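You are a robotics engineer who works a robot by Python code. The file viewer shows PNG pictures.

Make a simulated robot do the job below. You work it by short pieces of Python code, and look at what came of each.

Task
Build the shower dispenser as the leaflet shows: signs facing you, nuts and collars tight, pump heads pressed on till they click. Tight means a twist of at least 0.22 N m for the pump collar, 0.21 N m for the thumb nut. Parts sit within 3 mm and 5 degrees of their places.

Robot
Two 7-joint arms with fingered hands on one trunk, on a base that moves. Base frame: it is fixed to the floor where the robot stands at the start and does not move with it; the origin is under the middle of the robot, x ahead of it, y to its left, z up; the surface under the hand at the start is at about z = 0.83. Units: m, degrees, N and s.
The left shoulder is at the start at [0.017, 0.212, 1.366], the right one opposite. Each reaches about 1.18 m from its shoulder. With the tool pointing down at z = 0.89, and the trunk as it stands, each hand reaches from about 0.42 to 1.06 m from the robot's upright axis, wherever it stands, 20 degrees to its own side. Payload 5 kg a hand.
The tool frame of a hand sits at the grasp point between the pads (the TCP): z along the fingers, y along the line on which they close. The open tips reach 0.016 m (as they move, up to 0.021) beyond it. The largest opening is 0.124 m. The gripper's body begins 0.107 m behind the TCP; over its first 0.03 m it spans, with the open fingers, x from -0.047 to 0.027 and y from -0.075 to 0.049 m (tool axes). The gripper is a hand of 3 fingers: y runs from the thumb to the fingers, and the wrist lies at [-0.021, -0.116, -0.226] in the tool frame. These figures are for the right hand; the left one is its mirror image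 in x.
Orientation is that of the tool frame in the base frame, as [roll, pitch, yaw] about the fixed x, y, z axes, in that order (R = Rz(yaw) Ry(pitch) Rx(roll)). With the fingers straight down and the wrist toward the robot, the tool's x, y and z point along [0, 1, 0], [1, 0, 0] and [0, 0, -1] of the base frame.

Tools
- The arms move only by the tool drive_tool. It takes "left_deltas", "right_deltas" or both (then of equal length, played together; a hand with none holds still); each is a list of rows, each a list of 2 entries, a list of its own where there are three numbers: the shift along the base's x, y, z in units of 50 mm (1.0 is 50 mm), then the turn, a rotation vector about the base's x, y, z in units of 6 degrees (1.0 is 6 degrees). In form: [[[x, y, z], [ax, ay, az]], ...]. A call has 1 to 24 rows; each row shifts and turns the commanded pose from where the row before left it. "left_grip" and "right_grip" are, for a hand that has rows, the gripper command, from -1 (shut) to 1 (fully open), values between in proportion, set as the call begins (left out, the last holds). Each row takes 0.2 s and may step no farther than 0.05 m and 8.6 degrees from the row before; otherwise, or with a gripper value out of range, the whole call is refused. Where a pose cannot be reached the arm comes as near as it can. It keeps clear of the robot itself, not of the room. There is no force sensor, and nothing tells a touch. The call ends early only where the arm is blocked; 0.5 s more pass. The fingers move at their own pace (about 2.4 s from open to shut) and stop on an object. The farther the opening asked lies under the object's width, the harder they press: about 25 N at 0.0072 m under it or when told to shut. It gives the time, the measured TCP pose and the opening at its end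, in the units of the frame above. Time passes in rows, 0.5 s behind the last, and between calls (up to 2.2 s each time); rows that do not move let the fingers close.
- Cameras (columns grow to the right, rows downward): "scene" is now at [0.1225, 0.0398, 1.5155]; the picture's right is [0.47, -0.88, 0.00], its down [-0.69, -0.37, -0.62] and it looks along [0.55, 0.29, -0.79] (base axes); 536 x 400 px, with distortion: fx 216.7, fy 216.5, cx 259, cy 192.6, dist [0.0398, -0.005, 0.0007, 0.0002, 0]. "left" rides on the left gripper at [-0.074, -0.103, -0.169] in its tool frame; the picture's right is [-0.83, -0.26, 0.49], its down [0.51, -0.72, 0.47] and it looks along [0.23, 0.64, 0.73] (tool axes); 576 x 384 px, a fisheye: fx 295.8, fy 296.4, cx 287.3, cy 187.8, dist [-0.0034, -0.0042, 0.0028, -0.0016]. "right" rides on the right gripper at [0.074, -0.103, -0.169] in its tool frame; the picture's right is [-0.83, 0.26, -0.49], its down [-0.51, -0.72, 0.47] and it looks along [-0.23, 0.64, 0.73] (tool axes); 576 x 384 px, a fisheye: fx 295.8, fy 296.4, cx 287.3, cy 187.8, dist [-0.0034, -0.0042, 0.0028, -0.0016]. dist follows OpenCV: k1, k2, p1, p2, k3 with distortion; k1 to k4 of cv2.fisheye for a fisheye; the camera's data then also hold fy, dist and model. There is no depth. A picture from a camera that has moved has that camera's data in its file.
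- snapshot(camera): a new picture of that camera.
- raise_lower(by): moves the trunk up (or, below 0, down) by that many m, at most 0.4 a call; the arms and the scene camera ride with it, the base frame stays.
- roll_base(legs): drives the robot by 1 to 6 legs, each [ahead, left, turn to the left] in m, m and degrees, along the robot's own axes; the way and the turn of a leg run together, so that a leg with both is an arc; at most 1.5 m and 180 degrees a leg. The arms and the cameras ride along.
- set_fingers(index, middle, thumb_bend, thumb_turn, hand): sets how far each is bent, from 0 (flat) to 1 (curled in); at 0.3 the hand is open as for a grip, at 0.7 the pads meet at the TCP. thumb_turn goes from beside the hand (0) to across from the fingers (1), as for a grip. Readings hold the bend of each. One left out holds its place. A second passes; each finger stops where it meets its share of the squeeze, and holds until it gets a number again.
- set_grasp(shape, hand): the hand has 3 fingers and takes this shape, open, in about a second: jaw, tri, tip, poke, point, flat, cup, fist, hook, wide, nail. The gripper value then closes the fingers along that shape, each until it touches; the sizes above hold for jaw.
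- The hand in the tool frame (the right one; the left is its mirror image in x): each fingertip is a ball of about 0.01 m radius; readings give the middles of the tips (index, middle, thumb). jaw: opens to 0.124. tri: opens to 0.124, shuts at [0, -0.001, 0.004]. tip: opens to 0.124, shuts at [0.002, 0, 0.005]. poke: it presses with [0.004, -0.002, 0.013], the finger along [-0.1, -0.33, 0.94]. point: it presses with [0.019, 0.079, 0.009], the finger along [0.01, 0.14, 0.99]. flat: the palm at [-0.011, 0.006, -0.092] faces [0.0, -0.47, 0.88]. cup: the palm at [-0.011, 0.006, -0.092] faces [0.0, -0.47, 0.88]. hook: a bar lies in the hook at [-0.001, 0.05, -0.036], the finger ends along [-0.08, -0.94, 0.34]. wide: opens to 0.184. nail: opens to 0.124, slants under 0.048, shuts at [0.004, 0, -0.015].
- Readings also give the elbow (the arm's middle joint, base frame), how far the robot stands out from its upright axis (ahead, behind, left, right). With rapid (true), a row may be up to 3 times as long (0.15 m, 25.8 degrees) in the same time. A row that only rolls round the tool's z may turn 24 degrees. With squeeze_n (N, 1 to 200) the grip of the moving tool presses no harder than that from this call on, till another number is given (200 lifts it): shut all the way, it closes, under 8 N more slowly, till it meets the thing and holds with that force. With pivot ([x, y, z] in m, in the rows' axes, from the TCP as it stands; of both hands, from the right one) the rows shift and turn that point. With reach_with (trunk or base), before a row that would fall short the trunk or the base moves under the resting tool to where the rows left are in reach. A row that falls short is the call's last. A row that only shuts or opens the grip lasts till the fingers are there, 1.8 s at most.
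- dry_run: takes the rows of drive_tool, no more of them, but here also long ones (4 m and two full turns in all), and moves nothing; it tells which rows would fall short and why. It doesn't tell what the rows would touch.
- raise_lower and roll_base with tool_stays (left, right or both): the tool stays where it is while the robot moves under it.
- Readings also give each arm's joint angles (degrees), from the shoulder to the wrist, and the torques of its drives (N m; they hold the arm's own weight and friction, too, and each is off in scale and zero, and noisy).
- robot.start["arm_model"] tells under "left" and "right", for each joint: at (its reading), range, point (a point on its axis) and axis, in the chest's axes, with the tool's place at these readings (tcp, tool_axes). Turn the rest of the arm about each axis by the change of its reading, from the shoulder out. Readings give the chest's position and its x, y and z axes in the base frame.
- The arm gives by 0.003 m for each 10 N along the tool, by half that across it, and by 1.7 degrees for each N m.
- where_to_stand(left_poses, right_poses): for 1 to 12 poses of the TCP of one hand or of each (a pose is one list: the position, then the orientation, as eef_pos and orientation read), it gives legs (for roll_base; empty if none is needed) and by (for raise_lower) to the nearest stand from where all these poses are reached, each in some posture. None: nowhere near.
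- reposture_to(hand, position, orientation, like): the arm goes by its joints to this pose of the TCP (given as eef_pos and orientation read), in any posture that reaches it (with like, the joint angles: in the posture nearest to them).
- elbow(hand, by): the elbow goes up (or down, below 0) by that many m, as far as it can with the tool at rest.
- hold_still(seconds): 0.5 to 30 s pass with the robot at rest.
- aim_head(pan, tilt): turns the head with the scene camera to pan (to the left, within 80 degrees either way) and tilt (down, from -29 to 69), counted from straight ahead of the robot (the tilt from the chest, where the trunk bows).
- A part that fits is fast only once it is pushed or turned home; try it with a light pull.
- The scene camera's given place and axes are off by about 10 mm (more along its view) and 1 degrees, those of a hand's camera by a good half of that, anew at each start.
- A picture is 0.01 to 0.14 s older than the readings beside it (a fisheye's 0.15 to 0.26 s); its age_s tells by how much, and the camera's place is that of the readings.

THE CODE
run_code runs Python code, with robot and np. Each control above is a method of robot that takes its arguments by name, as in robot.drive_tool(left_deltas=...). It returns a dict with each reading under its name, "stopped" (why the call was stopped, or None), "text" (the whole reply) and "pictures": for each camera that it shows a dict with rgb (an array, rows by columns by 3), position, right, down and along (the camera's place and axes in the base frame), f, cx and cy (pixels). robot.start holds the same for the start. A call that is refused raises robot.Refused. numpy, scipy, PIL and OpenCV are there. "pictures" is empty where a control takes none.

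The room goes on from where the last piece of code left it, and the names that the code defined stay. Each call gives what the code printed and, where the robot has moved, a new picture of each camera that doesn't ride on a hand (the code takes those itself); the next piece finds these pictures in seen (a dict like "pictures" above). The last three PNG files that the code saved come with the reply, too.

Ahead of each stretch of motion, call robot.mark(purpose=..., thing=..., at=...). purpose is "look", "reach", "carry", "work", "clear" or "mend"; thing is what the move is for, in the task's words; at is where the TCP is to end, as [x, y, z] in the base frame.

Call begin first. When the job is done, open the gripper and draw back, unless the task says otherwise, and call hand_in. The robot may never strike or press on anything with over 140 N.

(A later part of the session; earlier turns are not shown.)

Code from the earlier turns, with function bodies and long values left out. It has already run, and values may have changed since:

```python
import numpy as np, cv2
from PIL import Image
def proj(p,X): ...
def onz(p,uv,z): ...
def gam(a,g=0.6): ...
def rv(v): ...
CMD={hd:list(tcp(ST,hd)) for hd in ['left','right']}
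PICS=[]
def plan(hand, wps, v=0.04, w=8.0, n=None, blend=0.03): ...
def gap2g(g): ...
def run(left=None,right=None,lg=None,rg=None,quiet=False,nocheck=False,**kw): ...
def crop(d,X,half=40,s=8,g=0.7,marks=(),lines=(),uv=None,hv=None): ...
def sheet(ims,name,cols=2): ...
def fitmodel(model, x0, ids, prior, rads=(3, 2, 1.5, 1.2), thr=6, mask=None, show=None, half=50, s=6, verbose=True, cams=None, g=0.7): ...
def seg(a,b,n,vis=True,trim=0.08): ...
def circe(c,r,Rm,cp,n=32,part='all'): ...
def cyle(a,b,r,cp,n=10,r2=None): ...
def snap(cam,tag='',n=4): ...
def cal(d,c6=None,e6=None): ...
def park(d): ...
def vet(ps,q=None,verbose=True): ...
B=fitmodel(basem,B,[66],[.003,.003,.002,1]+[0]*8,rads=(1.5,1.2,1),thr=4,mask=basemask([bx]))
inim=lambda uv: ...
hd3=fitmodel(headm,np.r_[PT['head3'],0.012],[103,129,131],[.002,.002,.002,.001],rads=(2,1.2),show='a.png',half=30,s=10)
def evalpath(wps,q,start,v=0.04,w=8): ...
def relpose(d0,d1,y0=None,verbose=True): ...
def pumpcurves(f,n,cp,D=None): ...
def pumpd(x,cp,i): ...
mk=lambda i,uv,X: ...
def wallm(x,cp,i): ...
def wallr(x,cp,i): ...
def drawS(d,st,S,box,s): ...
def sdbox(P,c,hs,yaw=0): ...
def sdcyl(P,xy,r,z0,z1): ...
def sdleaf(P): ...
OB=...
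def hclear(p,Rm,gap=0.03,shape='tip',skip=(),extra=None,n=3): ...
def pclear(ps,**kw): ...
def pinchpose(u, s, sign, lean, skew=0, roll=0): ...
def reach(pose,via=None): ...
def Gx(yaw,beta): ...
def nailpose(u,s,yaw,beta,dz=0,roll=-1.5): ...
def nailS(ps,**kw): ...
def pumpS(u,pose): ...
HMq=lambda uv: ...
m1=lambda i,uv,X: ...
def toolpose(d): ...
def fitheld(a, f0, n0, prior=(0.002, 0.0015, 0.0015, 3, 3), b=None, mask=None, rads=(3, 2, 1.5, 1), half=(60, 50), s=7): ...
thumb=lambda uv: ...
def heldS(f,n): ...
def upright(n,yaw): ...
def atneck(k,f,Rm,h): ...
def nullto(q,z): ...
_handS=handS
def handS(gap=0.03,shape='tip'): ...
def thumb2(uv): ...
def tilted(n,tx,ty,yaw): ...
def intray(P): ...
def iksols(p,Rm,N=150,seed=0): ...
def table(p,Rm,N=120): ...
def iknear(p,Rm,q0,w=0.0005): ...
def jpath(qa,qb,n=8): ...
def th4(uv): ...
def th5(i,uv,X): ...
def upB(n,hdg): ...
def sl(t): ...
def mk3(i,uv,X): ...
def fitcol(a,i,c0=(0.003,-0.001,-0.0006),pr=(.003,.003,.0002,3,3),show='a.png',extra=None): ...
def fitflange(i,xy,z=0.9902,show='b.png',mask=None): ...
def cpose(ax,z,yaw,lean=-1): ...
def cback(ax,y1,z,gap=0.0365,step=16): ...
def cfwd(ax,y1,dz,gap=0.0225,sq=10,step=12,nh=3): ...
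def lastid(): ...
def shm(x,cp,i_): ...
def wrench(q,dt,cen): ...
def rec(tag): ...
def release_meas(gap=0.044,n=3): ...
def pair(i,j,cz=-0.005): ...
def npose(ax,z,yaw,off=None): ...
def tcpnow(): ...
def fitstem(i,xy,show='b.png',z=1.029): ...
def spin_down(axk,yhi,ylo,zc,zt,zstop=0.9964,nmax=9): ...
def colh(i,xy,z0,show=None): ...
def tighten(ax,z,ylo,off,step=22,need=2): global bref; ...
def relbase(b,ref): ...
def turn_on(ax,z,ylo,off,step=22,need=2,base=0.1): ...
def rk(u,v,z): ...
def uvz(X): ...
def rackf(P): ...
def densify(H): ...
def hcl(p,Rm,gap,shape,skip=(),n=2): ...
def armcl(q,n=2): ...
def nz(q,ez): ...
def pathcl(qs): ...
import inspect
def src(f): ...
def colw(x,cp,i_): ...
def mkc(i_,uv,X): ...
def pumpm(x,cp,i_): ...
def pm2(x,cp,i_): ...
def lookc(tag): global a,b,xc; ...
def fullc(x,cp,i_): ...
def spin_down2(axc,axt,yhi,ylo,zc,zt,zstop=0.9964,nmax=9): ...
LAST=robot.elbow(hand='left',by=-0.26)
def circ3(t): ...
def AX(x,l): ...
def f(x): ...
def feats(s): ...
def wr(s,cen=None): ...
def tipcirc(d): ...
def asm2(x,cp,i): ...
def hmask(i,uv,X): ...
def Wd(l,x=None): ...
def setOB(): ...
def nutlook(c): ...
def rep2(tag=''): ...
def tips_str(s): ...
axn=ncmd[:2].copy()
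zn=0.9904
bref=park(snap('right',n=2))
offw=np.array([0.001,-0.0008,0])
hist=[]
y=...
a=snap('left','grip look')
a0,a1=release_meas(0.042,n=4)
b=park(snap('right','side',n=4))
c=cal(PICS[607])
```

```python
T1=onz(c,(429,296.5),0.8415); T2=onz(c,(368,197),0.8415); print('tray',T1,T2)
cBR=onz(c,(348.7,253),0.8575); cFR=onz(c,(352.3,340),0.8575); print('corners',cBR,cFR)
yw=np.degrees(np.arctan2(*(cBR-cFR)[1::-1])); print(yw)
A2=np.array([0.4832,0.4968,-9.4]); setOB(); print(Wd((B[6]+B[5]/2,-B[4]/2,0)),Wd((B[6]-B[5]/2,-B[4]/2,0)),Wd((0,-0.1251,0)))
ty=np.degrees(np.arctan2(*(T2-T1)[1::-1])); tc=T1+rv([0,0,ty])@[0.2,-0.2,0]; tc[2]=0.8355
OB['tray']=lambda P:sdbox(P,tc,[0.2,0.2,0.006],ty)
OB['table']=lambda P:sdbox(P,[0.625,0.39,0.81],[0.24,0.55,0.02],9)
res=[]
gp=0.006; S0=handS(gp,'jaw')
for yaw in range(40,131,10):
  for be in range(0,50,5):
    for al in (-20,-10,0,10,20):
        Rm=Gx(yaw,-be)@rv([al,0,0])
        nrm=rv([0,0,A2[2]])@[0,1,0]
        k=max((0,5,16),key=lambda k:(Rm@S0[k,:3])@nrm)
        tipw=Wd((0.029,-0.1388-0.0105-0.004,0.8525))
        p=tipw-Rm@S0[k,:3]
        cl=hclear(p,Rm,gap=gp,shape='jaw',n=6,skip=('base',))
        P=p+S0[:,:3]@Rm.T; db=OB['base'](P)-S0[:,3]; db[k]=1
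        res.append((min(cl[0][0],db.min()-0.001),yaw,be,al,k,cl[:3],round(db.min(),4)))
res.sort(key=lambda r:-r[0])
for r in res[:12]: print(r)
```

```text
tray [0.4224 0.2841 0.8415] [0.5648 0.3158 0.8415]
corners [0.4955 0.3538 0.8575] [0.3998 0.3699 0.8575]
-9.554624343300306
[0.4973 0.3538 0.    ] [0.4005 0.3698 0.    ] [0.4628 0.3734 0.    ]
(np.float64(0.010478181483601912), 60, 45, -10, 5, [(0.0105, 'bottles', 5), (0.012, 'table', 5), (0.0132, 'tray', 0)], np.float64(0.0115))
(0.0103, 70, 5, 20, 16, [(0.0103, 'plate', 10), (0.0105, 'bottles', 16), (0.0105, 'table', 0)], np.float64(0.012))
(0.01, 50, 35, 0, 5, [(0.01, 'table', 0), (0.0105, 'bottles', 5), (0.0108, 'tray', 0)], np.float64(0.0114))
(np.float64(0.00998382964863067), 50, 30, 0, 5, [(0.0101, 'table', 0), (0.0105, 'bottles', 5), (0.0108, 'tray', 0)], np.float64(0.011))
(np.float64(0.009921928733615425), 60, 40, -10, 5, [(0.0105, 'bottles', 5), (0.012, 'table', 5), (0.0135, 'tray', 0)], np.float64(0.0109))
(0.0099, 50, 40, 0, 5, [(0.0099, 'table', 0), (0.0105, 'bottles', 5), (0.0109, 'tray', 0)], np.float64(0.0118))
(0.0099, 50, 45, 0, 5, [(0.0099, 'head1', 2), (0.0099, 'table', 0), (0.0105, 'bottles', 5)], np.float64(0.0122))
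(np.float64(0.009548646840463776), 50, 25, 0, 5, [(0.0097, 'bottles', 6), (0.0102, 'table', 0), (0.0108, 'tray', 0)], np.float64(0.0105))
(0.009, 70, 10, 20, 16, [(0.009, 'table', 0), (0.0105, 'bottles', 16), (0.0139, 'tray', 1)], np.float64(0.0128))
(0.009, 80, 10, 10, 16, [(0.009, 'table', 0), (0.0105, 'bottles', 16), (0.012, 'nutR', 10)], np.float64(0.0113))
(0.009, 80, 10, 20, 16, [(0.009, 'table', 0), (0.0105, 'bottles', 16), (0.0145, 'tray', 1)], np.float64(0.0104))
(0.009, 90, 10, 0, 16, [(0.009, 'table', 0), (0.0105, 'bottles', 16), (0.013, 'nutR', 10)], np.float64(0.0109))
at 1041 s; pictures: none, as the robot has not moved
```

```python
e0=np.array([0.0008,0.0042,-0.0025])
p0,R0=CMD['left']; p0=p0.copy()
for (yaw,be,al) in ((80,12,15),(75,12,15),(70,10,15),(85,15,10)):
    Rp=Gx(yaw,-be)@rv([al,0,0]); mt=np.array([0.0155,0.013,0.0045])
    tip0=Wd((0.029,-0.1388-0.010-0.006,0.8525)); pp=tip0-Rp@mt-e0
    wps=[(p0+[-0.003,-0.012,0.014],R0),(p0+[0.004,-0.056,0.008],R0),(pp+[0,-0.006,0.05],Rp),(pp,Rp)]
    d,Q=evalpath(wps+[(pp+[0.021,0.036,0],Rp)],LAST['left_joint angles'],CMD['left'])
    ps=plan('left',wps,v=0.022,w=7,blend=0.012)
    print(yaw,be,al,d,Q[-1].round(),'\n  ',pathcl(Q),'\n  ',pclear([(p+e0,Rm) for p,Rm in ps[:4]],gap=0.042,shape='jaw'),'\n  ',pclear([(p+e0,Rm) for p,Rm in ps[3:]],gap=0.006,shape='jaw'),len(ps))
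```

```text
80 12 15 {'marg': np.float64(8.0), 'q6': np.float64(79.0), 'elb': (np.float64(1.0), np.float64(1.04)), 'err': np.float64(0.0), 'cl': array([0.06, 0.24, 0.18, 0.15]), 'trav': np.float64(149.0), 'n': 9} [ 10.  43. -11. 122.  26. -89.  16.] 
   [(0.064, 'pumpR', 0, 8), (0.066, 'nutR', 0, 8), (0.077, 'colR', 3, 8)] 
   [(0.0079, 'nutR', 5, 0), (0.0126, 'plate', 0, 0), (0.0179, 'bottles', 5, 0), (0.0346, 'colR', 5, 0)] 
   [(0.0032, 'base', 16, 7), (0.0079, 'table', 0, 7), (0.0119, 'bottles', 16, 7), (0.0144, 'tray', 1, 7)] 11
75 12 15 {'marg': np.float64(8.0), 'q6': np.float64(79.0), 'elb': (np.float64(1.01), np.float64(1.04)), 'err': np.float64(0.0), 'cl': array([0.05, 0.24, 0.18, 0.15]), 'trav': np.float64(137.0), 'n': 8} [  9.  44. -11. 122.  28. -86.  11.] 
   [(0.06, 'pumpR', 0, 7), (0.065, 'nutR', 0, 7), (0.077, 'colR', 0, 7)] 
   [(0.0079, 'nutR', 5, 0), (0.0126, 'plate', 0, 0), (0.0179, 'bottles', 5, 0), (0.0346, 'colR', 5, 0)] 
   [(0.0032, 'base', 16, 7), (0.0079, 'table', 0, 7), (0.0119, 'bottles', 16, 7), (0.0141, 'tray', 1, 7)] 11
70 10 15 {'marg': np.float64(8.0), 'q6': np.float64(79.0), 'elb': (np.float64(1.01), np.float64(1.04)), 'err': np.float64(0.0), 'cl': array([0.05, 0.24, 0.18, 0.15]), 'trav': np.float64(123.0), 'n': 8} [  9.  45. -10. 122.  33. -84.   6.] 
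   [(0.051, 'pumpR', 0, 7), (0.065, 'nutR', 0, 7), (0.072, 'colR', 0, 7)] 
   [(0.0079, 'nutR', 5, 0), (0.0125, 'plate', 0, 0), (0.0178, 'bottles', 5, 0), (0.0345, 'colR', 5, 0)] 
   [(0.0032, 'base', 16, 7), (0.0085, 'table', 0, 7), (0.0119, 'bottles', 16, 7), (0.0148, 'plate', 10, 7)] 11
85 15 10 {'marg': np.float64(8.0), 'q6': np.float64(79.0), 'elb': (np.float64(0.99), np.float64(1.04)), 'err': np.float64(0.0), 'cl': array([0.06, 0.24, 0.18, 0.15]), 'trav': np.float64(158.0), 'n': 9} [  7.  41. -11. 124.  17. -87.  19.] 
   [(0.067, 'nutR', 0, 8), (0.077, 'pumpR', 0, 8), (0.08, 'plate', 0, 8)] 
   [(0.0079, 'nutR', 5, 0), (0.0127, 'plate', 0, 0), (0.0179, 'bottles', 5, 0), (0.0346, 'colR', 5, 0)] 
   [(0.0032, 'base', 16, 7), (0.007, 'table', 0, 7), (0.0119, 'bottles', 16, 7), (0.0143, 'tray', 0, 7)] 11
at 1041 s; pictures: none, as the robot has not moved
```

```python
Rp=Gx(75,-13)@rv([15,0,0]); pp=tip0-Rp@mt-e0+[0,-0.001,0]
wps=[(p0+[-0.003,-0.012,0.014],R0),(p0+[0.004,-0.056,0.008],R0),(pp+[0,-0.008,0.05],Rp),(pp,Rp)]
ps=plan('left',wps,v=0.02,w=7,blend=0.012); assert vet(ps)
robot.mark(purpose='mend',thing='base (push it back to its place)',at=(pp+e0).round(4).tolist())
run(left=ps[:3],quiet=True)
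run(left=ps[3:]+[ps[-1]]*2,lg=gap2g(0.006))
a=snap('left','at base end'); b=park(snap('right','side'))
p,Rm=tcpnow(); print([(p+Rm@np.array(t)).round(4) for t in LAST['left_fingertips']],tip0)
Image.fromarray(gam(a['rgb'],0.7)).resize((1152,768),Image.BICUBIC).save('a.png')
sheet([crop(b,None,55,8,uv=(60,65))],'b.png')
```

```text
rows 12 clear asm/shelf/wall/table [0.082 0.239 0.182 0.153] err 0.0 margin [ 63.  65. 131.   8. 109.  20. 157.] end [  9.  42. -14. 126.  23. -89.  14.] [0.04 0.52 1.  ]
left t 1044.6 pos [0.4715 0.3245 0.8579] err mm [ 1.1  3.7 -1.1] ori [-164.9, -12.9, 74.8] err [-0.07  0.12 -0.18] gap 0.0055 elbow [0.039, 0.5252, 1.0026]
pic 619 left at base end
pic 620 right side
[array([0.4801, 0.3161, 0.849 ]), array([0.4864, 0.3387, 0.8534]), array([0.457 , 0.3287, 0.8573])] [0.4865 0.3393 0.8525]
at 1045 s; pictures: scene, a.png, b.png
```

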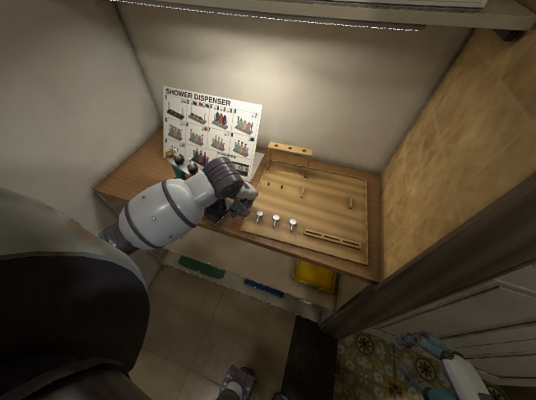

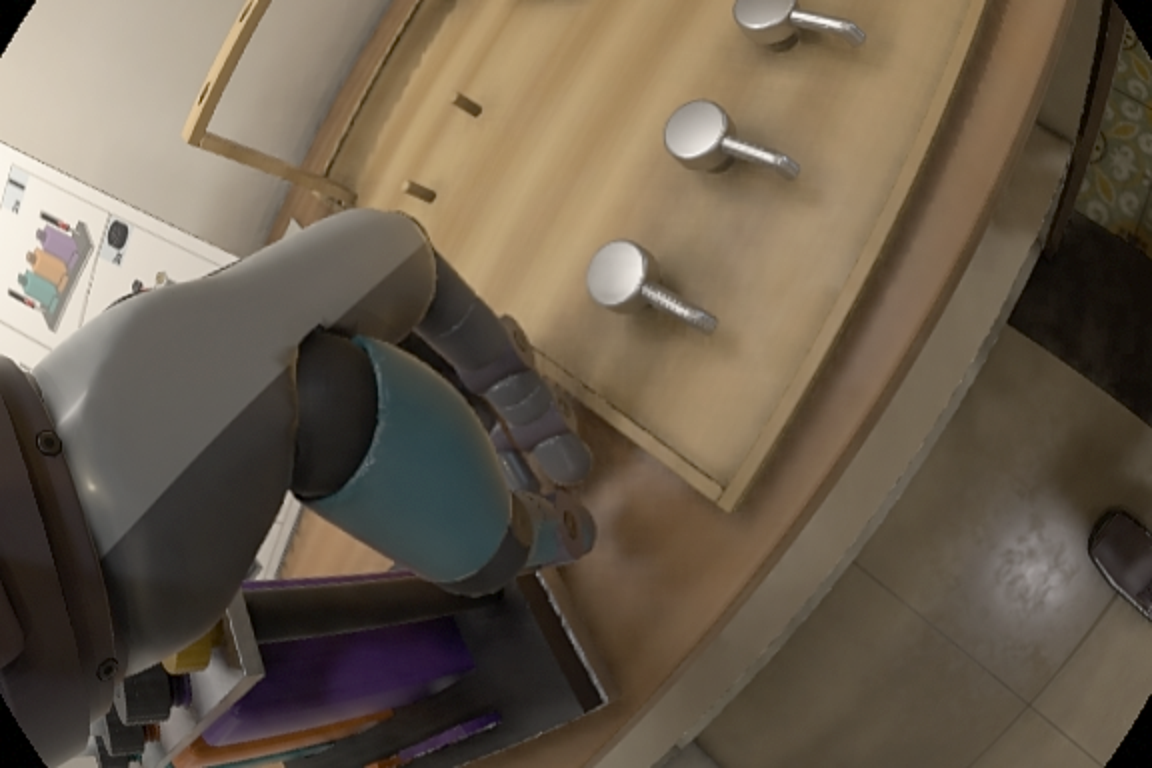

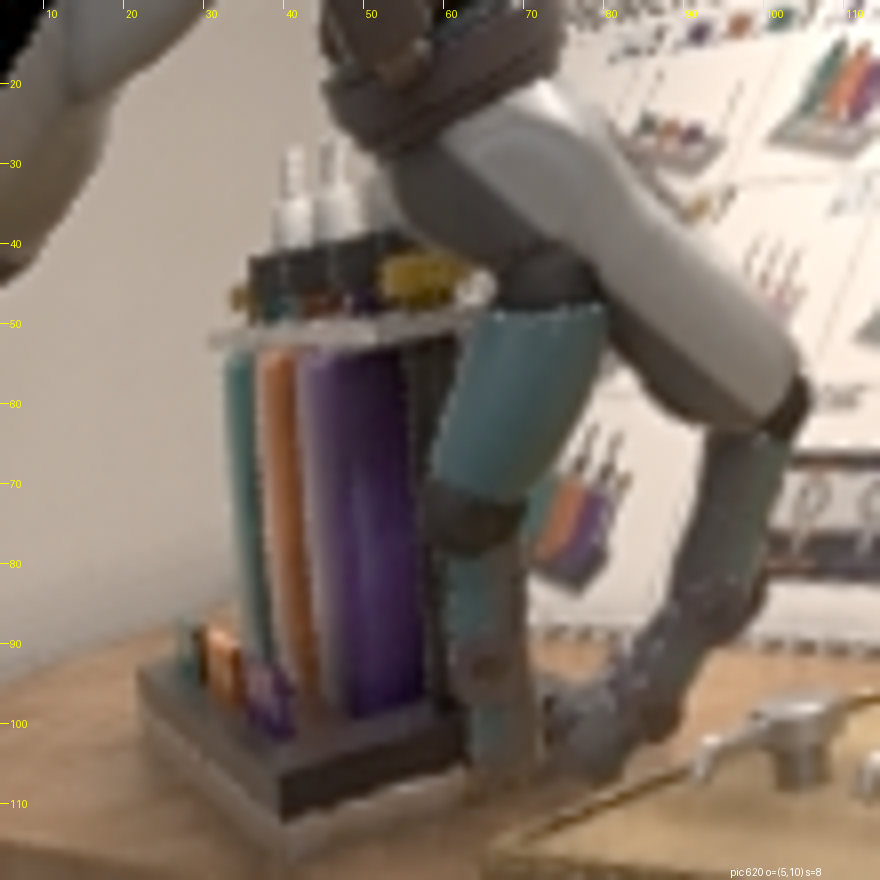

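```python
Rp2=Gx(75,-17)@rv([15,0,0]); e1=np.array([0.001,0.0037,-0.0018])
t1=np.array([0.4877,0.3460,0.852]); nrm=rv([0,0,-6])@[0,1,0]
tp_=lambda t:(t-Rp2@mt-e1,Rp2)
t2=t1+np.array([0.0125,0.0165,0])+0.005*nrm
ps=plan('left',[tp_(t1),tp_(t2)],v=0.004,blend=0.002); print(len(ps))
run(left=ps+[ps[-1]]*2)
a=snap('left','pushed'); b=park(snap('right','side'))
p,Rm=tcpnow(); print([(p+Rm@np.array(t)).round(4) for t in LAST['left_fingertips']])
Image.fromarray(gam(a['rgb'],0.7)).resize((1152,768),Image.BICUBIC).save('a.png')
sheet([crop(b,None,55,8,uv=(60,65)),crop(PICS[575],None,55,8,uv=(60,65))],'b.png')
```

```text
10
left t 1047.1 pos [0.4839 0.3448 0.8551] err mm [-0.4 -5.4 -1.5] ori [-165.0, -16.5, 74.6] err [-0.48  0.13 -0.4 ] gap 0.0063 elbow [0.0404, 0.5327, 1.0112]
pic 621 left pushed
pic 622 right side
[array([0.4927, 0.3369, 0.8458]), array([0.4992, 0.3588, 0.8532]), array([0.4694, 0.3491, 0.8545])]
at 1047 s; pictures: scene, a.png, b.png
```

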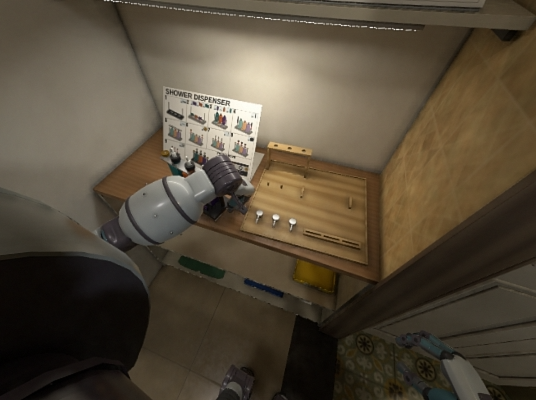

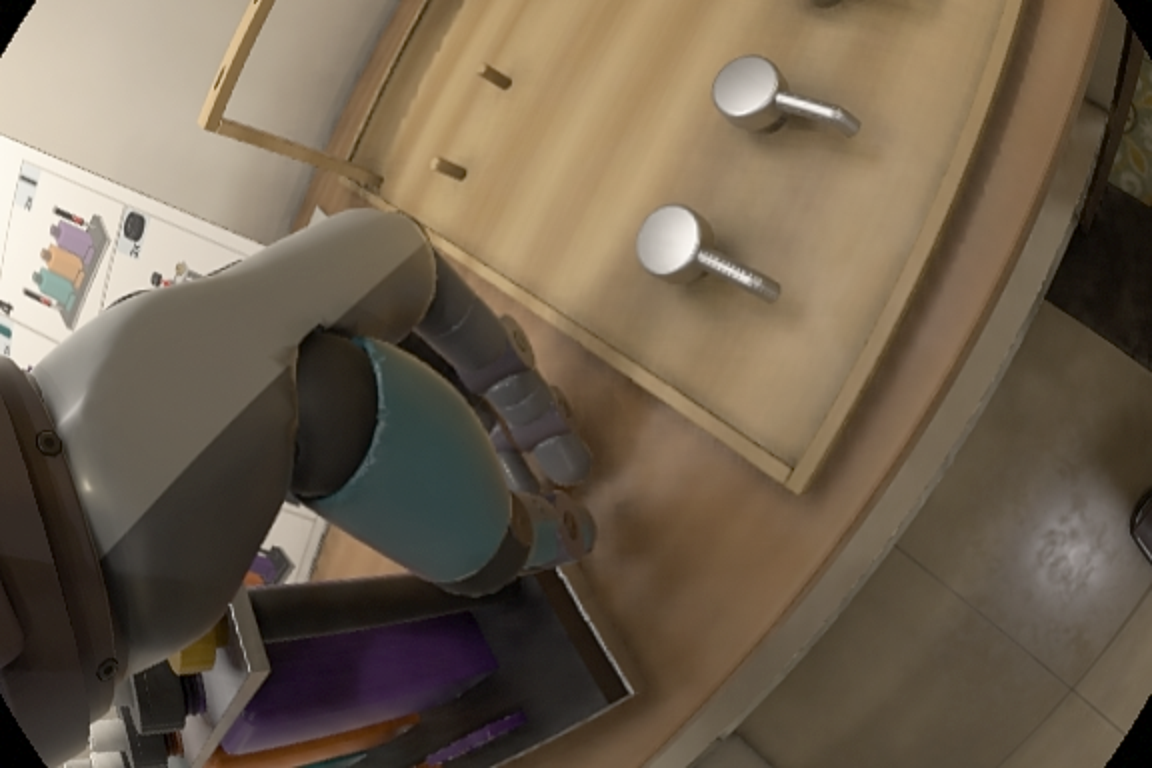

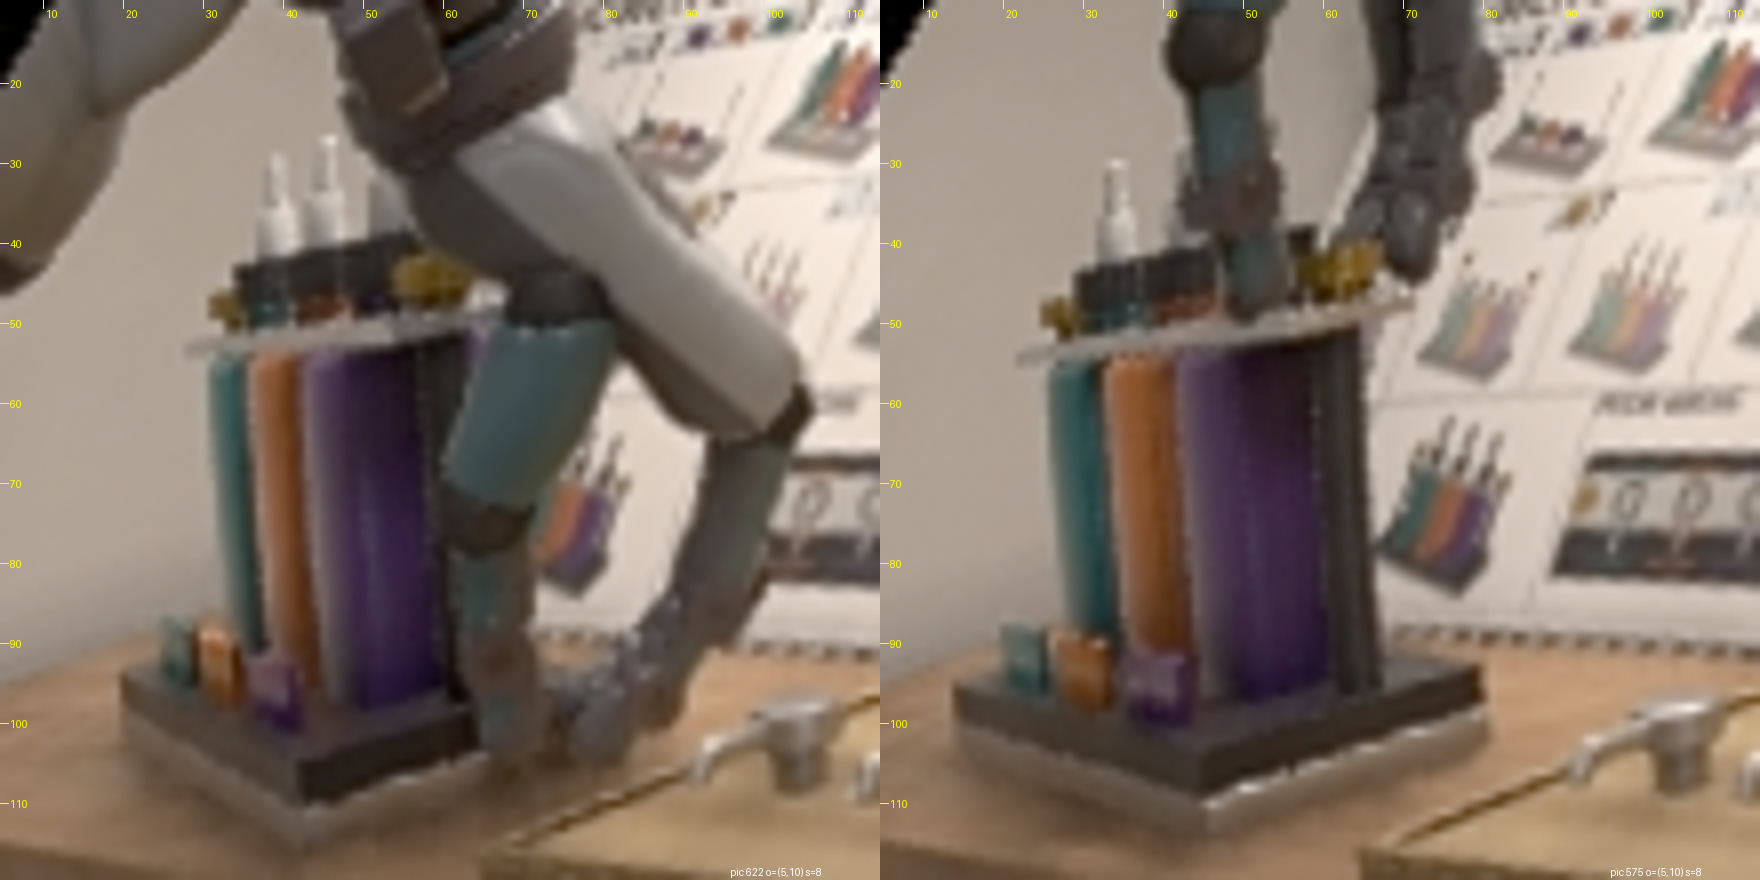

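```python
def basefit(x0,il,ir,show='a.png',ml=None):
    def m(x,cp,i):
        W=lambda *l:np.r_[x[0],x[1],0]+rv([0,0,x[2]])@np.array(l,float)
        xf,xb,h=B[6]-B[5]/2,B[6]+B[5]/2,B[4]/2
        if i==il:
            return [seg(W(xf+0.003,-h,0.8575),W(xb-0.003,-h,0.8575),20),seg(W(xf,-h+0.003,0.8575),W(xf,h,0.8575),40),seg(W(xb,-h+0.003,0.8575),W(xb,h,0.8575),40)]
        o=np.array([x[3],0,0]); L=[]
        for k in (0,1): L+=cyle(W(0,k*0.072,1.010)+o,W(0,k*0.072,0.998)+o,0.0066,cp,n=4)
        L+=[seg(W(xf,h,0.856)+o,W(xf,h,0.846)+o,4),seg(W(xf,-h,0.855)+o,W(xf,-h,0.846)+o,4)]
        L+=cyle(W(0,0.1251,0.985)+o,W(0,0.1251,0.979)+o,0.0134,cp,n=3)[:1]+cyle(W(0,-0.1251,0.985)+o,W(0,-0.1251,0.979)+o,0.0134,cp,n=3)[:1]
        return L
    mk_=lambda i,uv,X: (inim(uv)&(ml(uv) if ml else True)) if i==il else inim(uv)
    return fitmodel(m,np.r_[x0,-0.0014],[il,ir],[.004,.004,2,.0005],mask=mk_,rads=(3,2,1.5,1),thr=2.5,show=show,half=55,s=8)
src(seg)
cl=cal(a); print(onz(cl,(626/2,692/2),0.8575))
x=basefit([0.4865,0.509,-6.2],a['id'],b['id'],ml=lambda uv:(uv[:,1]>290)&(uv[:,0]>255))
```

```text
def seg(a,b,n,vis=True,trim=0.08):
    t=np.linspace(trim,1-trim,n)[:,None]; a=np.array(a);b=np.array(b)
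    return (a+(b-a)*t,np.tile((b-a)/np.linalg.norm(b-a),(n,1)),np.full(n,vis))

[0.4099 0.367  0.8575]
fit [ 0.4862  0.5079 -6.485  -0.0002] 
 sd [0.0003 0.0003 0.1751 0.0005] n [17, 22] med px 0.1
at 1047 s; pictures: a.png
```

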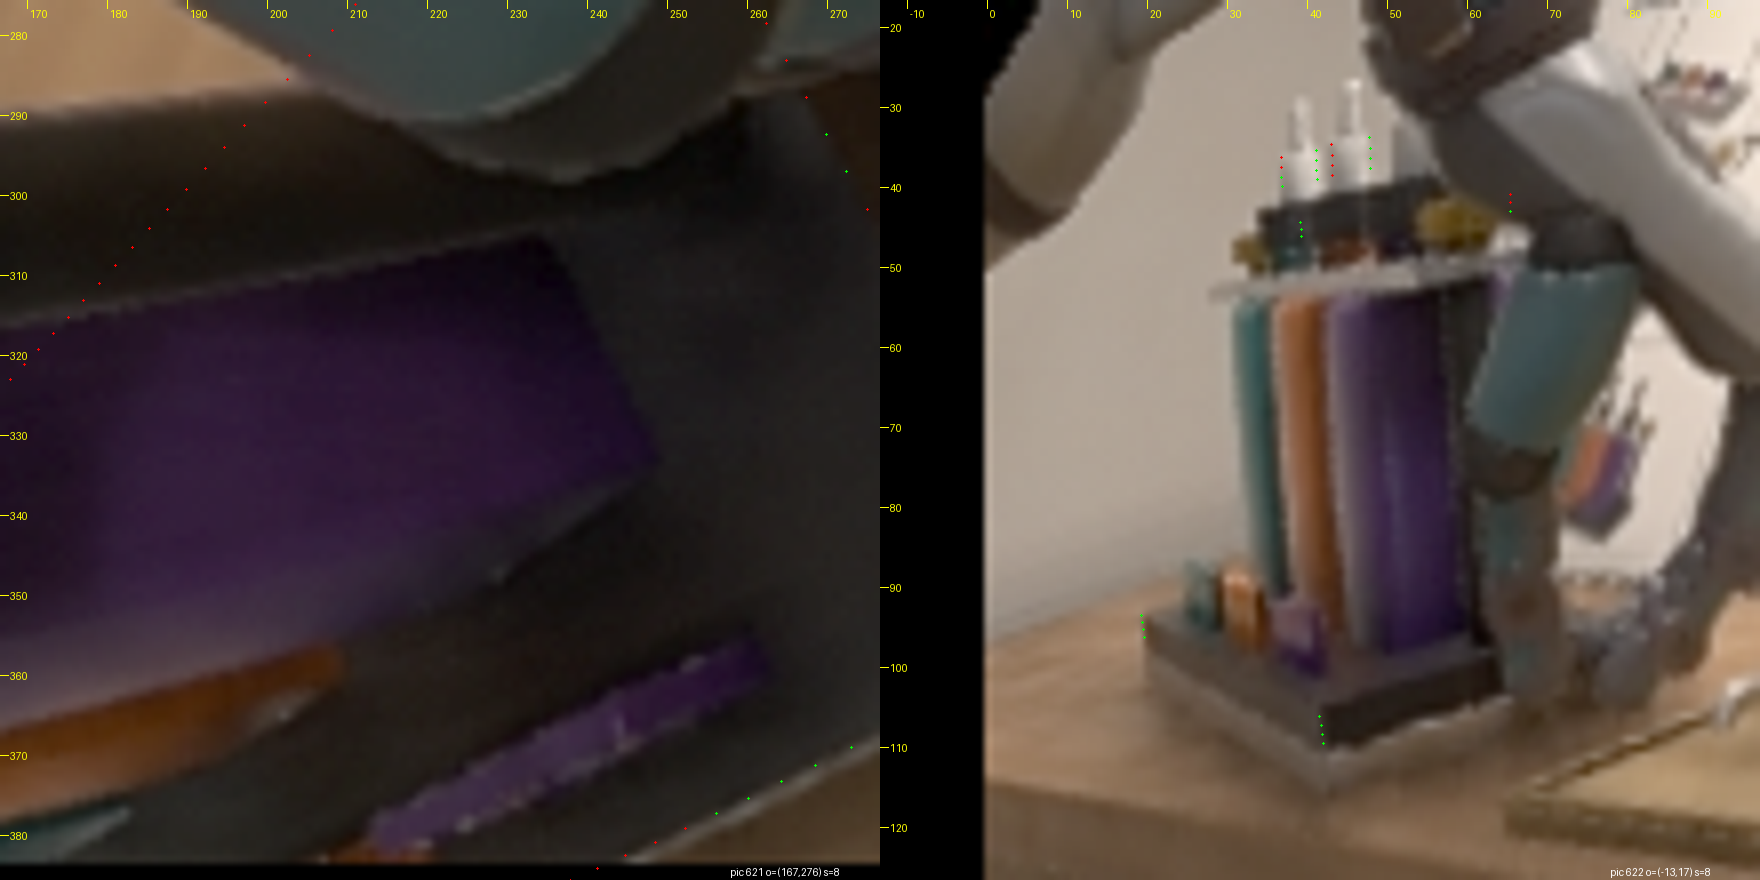

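```python
p0=CMD['left'][0].copy()
pe=p0+[0.011,0.0140,0]
ps=plan('left',[(pe,Rp2)],v=0.004,blend=0.002)
ps+=[ps[-1]]+plan('left',[(pe,Rp2)],v=1)[:0]+[(pe+[-0.001,-0.008,0],Rp2),(pe+[-0.002,-0.018,0.002],Rp2)]
run(left=ps+[ps[-1]]*2)
a=snap('left','pushed'); b=park(snap('right','side'))
x=basefit([0.4885,0.5205,-3.4],a['id'],b['id'],ml=lambda uv:(uv[:,1]>290)&(uv[:,0]>225))
Image.fromarray(gam(a['rgb'],0.7)).resize((1152,768),Image.BICUBIC).save('b.png')
```

```text
left t 1049.4 pos [0.4944 0.3485 0.8579] err mm [ 1.1  2.3 -0.7] ori [-165.0, -16.9, 75.1] err [-0.1   0.03  0.1 ] gap 0.0065 elbow [0.0521, 0.5312, 1.0098]
pic 623 left pushed
pic 624 right side
fit [ 0.4891  0.5217 -2.7761 -0.0003] 
 sd [0.0003 0.0003 0.1752 0.0005] n [16, 26] med px 0.1
at 1049 s; pictures: scene, a.png, b.png
```

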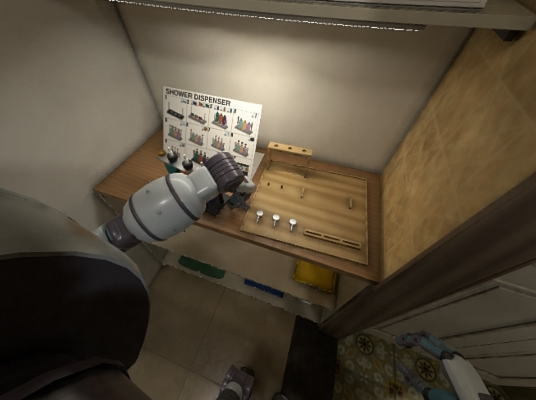

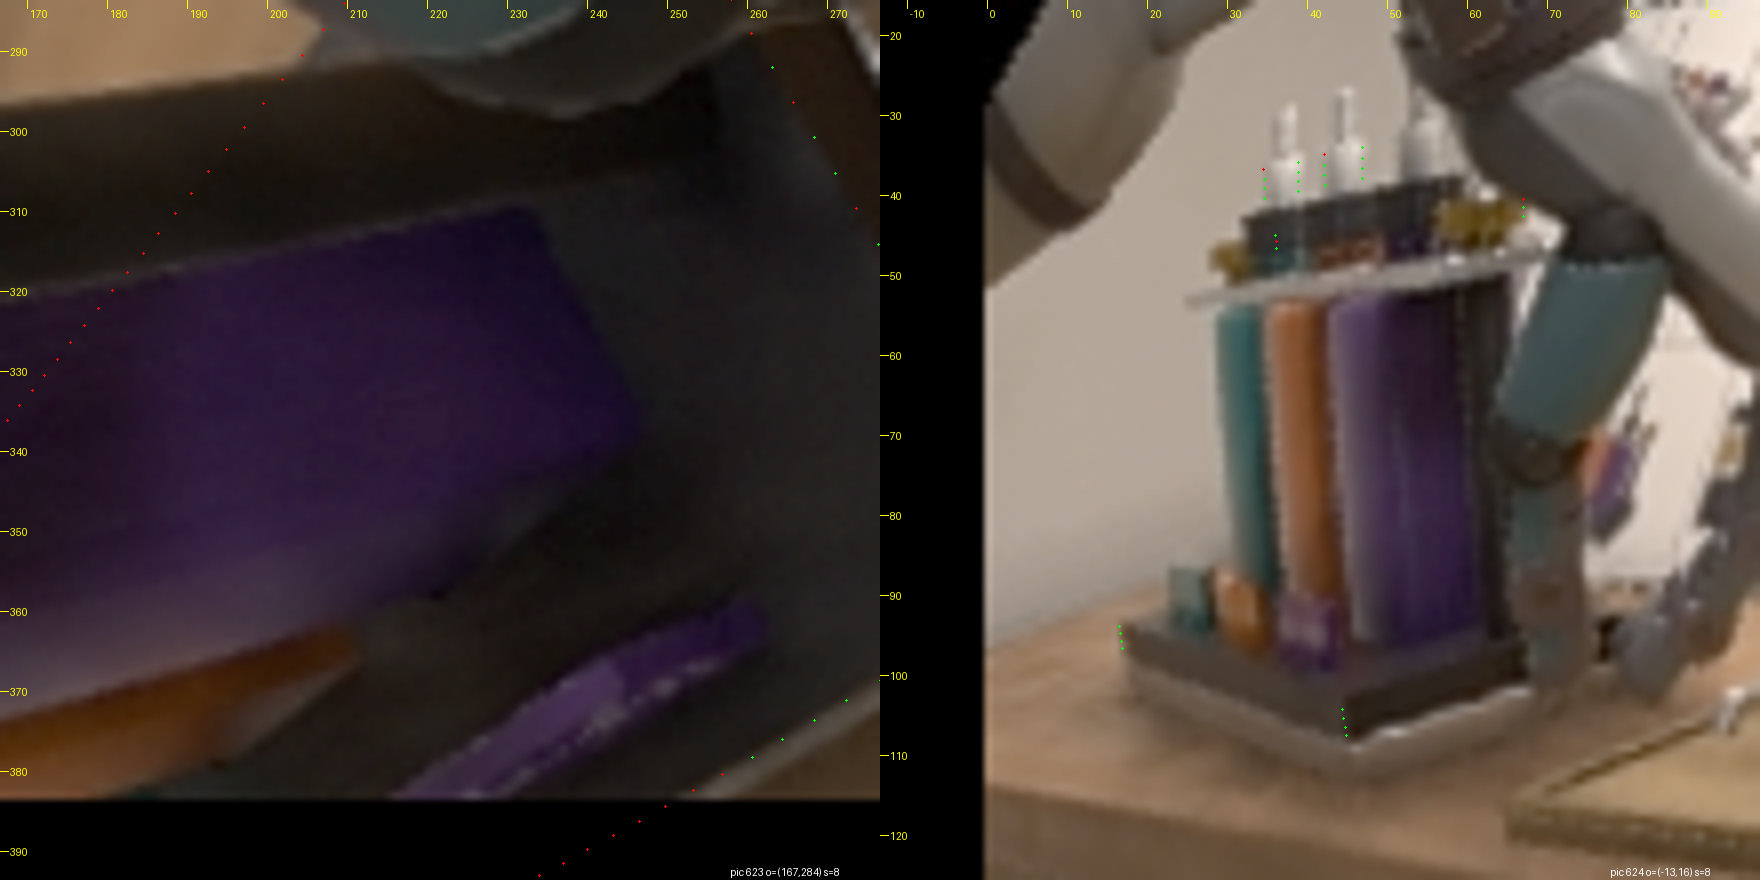

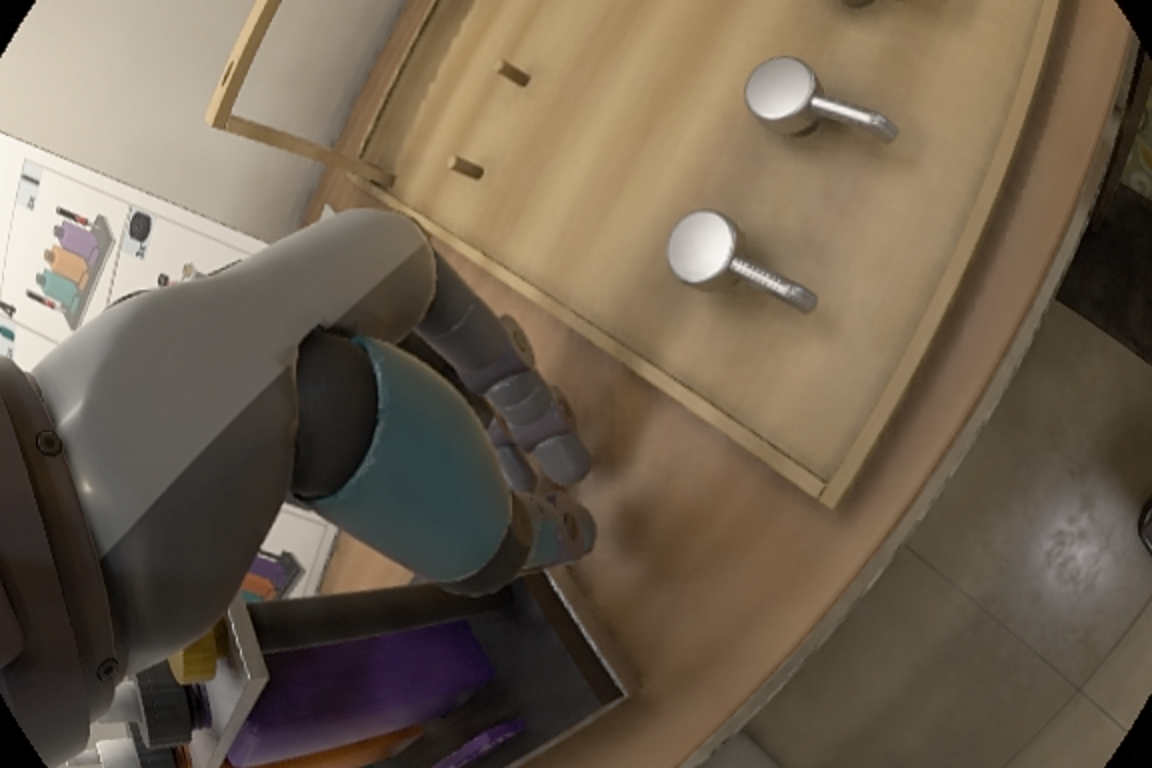

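```python
A2=np.array([0.4889,0.5215,-2.8]); setOB()
H0={1:(0.507,0.251),2:(0.518,0.193),3:(0.5304,0.1323)}
sheet([crop(PICS[i],np.r_[H0[k][0]-0.012,H0[k][1]-0.003,0.852],42,7,hv=30,marks=[np.r_[H0[k],0.860],np.r_[H0[k],0.838]]) for i,k in ((619,1),(619,2),(623,1),(623,2),(607,1),(583,1))]+[crop(PICS[624],np.r_[H0[k][0]-0.012,H0[k][1]-0.003,0.852],21,14,hv=15,marks=[np.r_[H0[k],0.860],np.r_[H0[k],0.838]]) for k in (1,2,3)],'a.png',cols=3)
```

```text
at 1049 s; pictures: a.png
```

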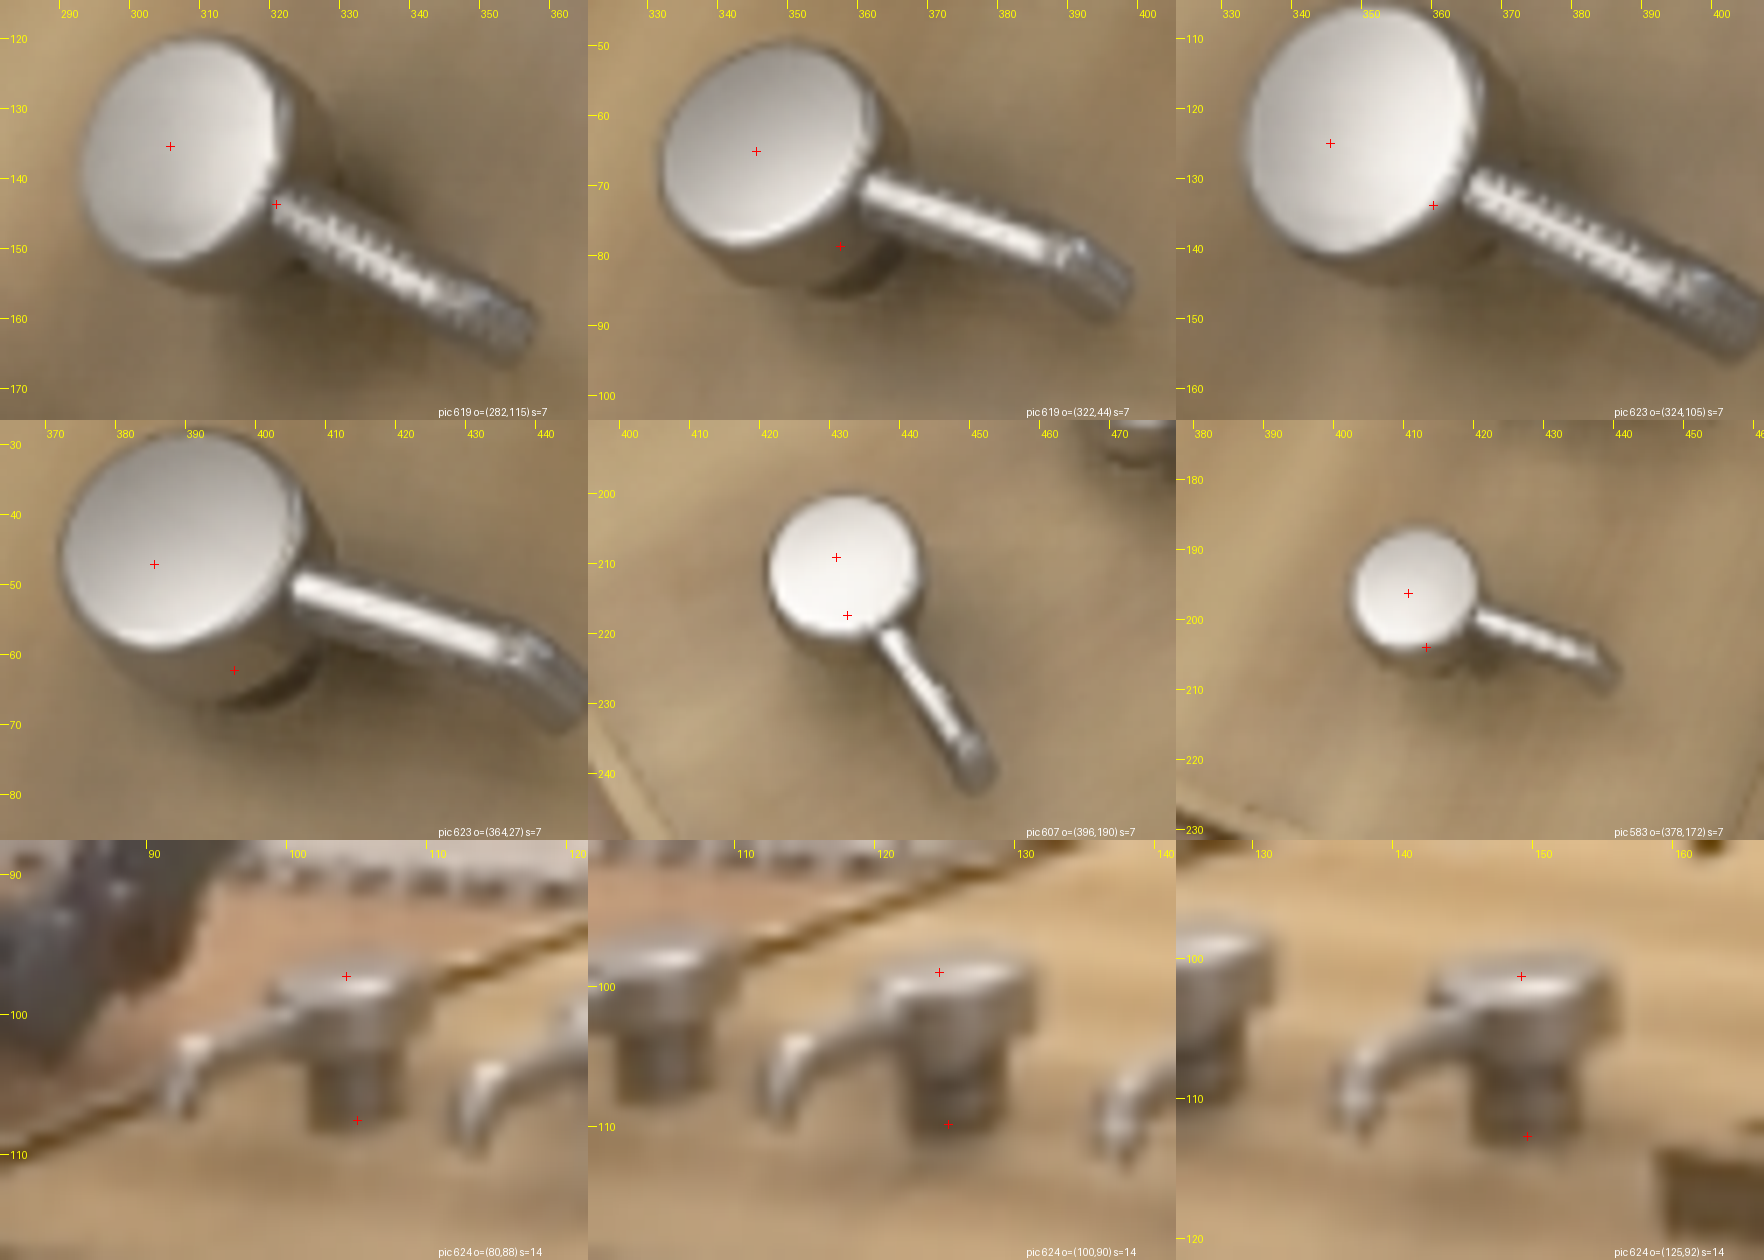

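```python
def hm2(x,cp,i):
    # x,y,ztop,r,hcap,rs,heading,spout drop,rsp, tiltx,tilty
    Rz=rv([x[9],x[10],0])@rv([0,0,x[6]]); c=np.array(x[:3]); up=Rz[:,2]; d=Rz[:,0]
    L=[circe(c,x[3],Rz,cp,32,'far'),circe(c-x[4]*up,x[3],Rz,cp,32,'near')]+cyle(c,c-x[4]*up,x[3],cp,n=3)
    L+=cyle(c-x[7]*up+0.017*d,c-x[7]*up+0.034*d,x[8],cp,n=8)
    L+=[circe(c-0.022*up,x[5],Rz,cp,20,'near')]
    return L
def hmk(xx):
    def f(i,uv,X):
        # drop points hidden by the cap or the spout
        c=cal(PICS[i]); top=np.r_[xx[:2],xx[2]]; d=rv([0,0,xx[6]])[:,0]
        ok=inim(uv)
        a_,b_=proj(c,np.array([top-[0,0,0.005]+0.008*d,top-[0,0,0.005]+0.04*d])); t=(b_-a_)/np.linalg.norm(b_-a_)
        w=np.linalg.norm(proj(c,top+0.0032*np.cross(d,[0,0,1]))-proj(c,top))*1.5+1
        insp=(((uv-a_)@t)>0)&(np.abs((uv-a_)@[t[1],-t[0]])<w)
        rad=np.linalg.norm((X-top)[:,:2],axis=1)
        ok&=~(insp&(rad<0.0135))
        ring=proj(c,np.array([top-[0,0,h_]+0.0122*np.array([np.cos(t_),np.sin(t_),0]) for h_ in (0,0.0095) for t_ in np.linspace(0,6.28,24)])).astype(np.float32); H=cv2.convexHull(ring)
        hid=np.array([cv2.pointPolygonTest(H,(float(u),float(v)),False)>0 for u,v in uv])&(rad<0.009)
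        return ok&~hid
    return f
HD={}; ims=[]
for k,ids in ((1,[619,623,607,583]),(2,[619,623,607,583]),(3,[607,583,617,496])):
    x0=np.r_[H0[k][0]-0.0012,H0[k][1]-0.0008,0.860,0.0117,0.0095,0.007,192,0.005,0.0032,0,0]
    for it in range(2):
        x=fitmodel(hm2,x0,ids,[.003,.003,.001,.0004,.001,.001,5,.001,.0004,0,0],mask=hmk(x0),rads=(3,2,1.5,1),thr=2.5,show=True,half=(40,30),s=6,verbose=it==1); x0[[0,1,6]]=x[[0,1,6]]
    HD[k]=x; ims+=fitmodel.ims
sheet(ims,'a.png',cols=4)
```

```text
fit [  0.5056   0.2504   0.8611   0.0112   0.0137   0.007  193.0028   0.0045   0.0022   0.       0.    ] 
 sd [0.0003 0.0001 0.0004 0.0001 0.0008 0.0004 0.3086 0.0007 0.0001 0.     0.    ] n [36, 30, 35, 50] med px 0.23
fit [  0.5184   0.1914   0.8597   0.0112   0.0124   0.0071 192.516    0.0055   0.0012   0.       0.    ] 
 sd [0.0003 0.0002 0.0005 0.0001 0.0006 0.0003 0.6606 0.0008 0.0001 0.     0.    ] n [48, 44, 46, 52] med px 0.26
fit [  0.5313   0.1315   0.8601   0.0114   0.0032   0.0087 188.4693   0.0028   0.0017   0.       0.    ] 
 sd [0.0003 0.0003 0.0005 0.0002 0.0005 0.0003 1.1659 0.0007 0.0001 0.     0.    ] n [52, 56, 56, 54] med px 0.26
at 1049 s; pictures: a.png
```

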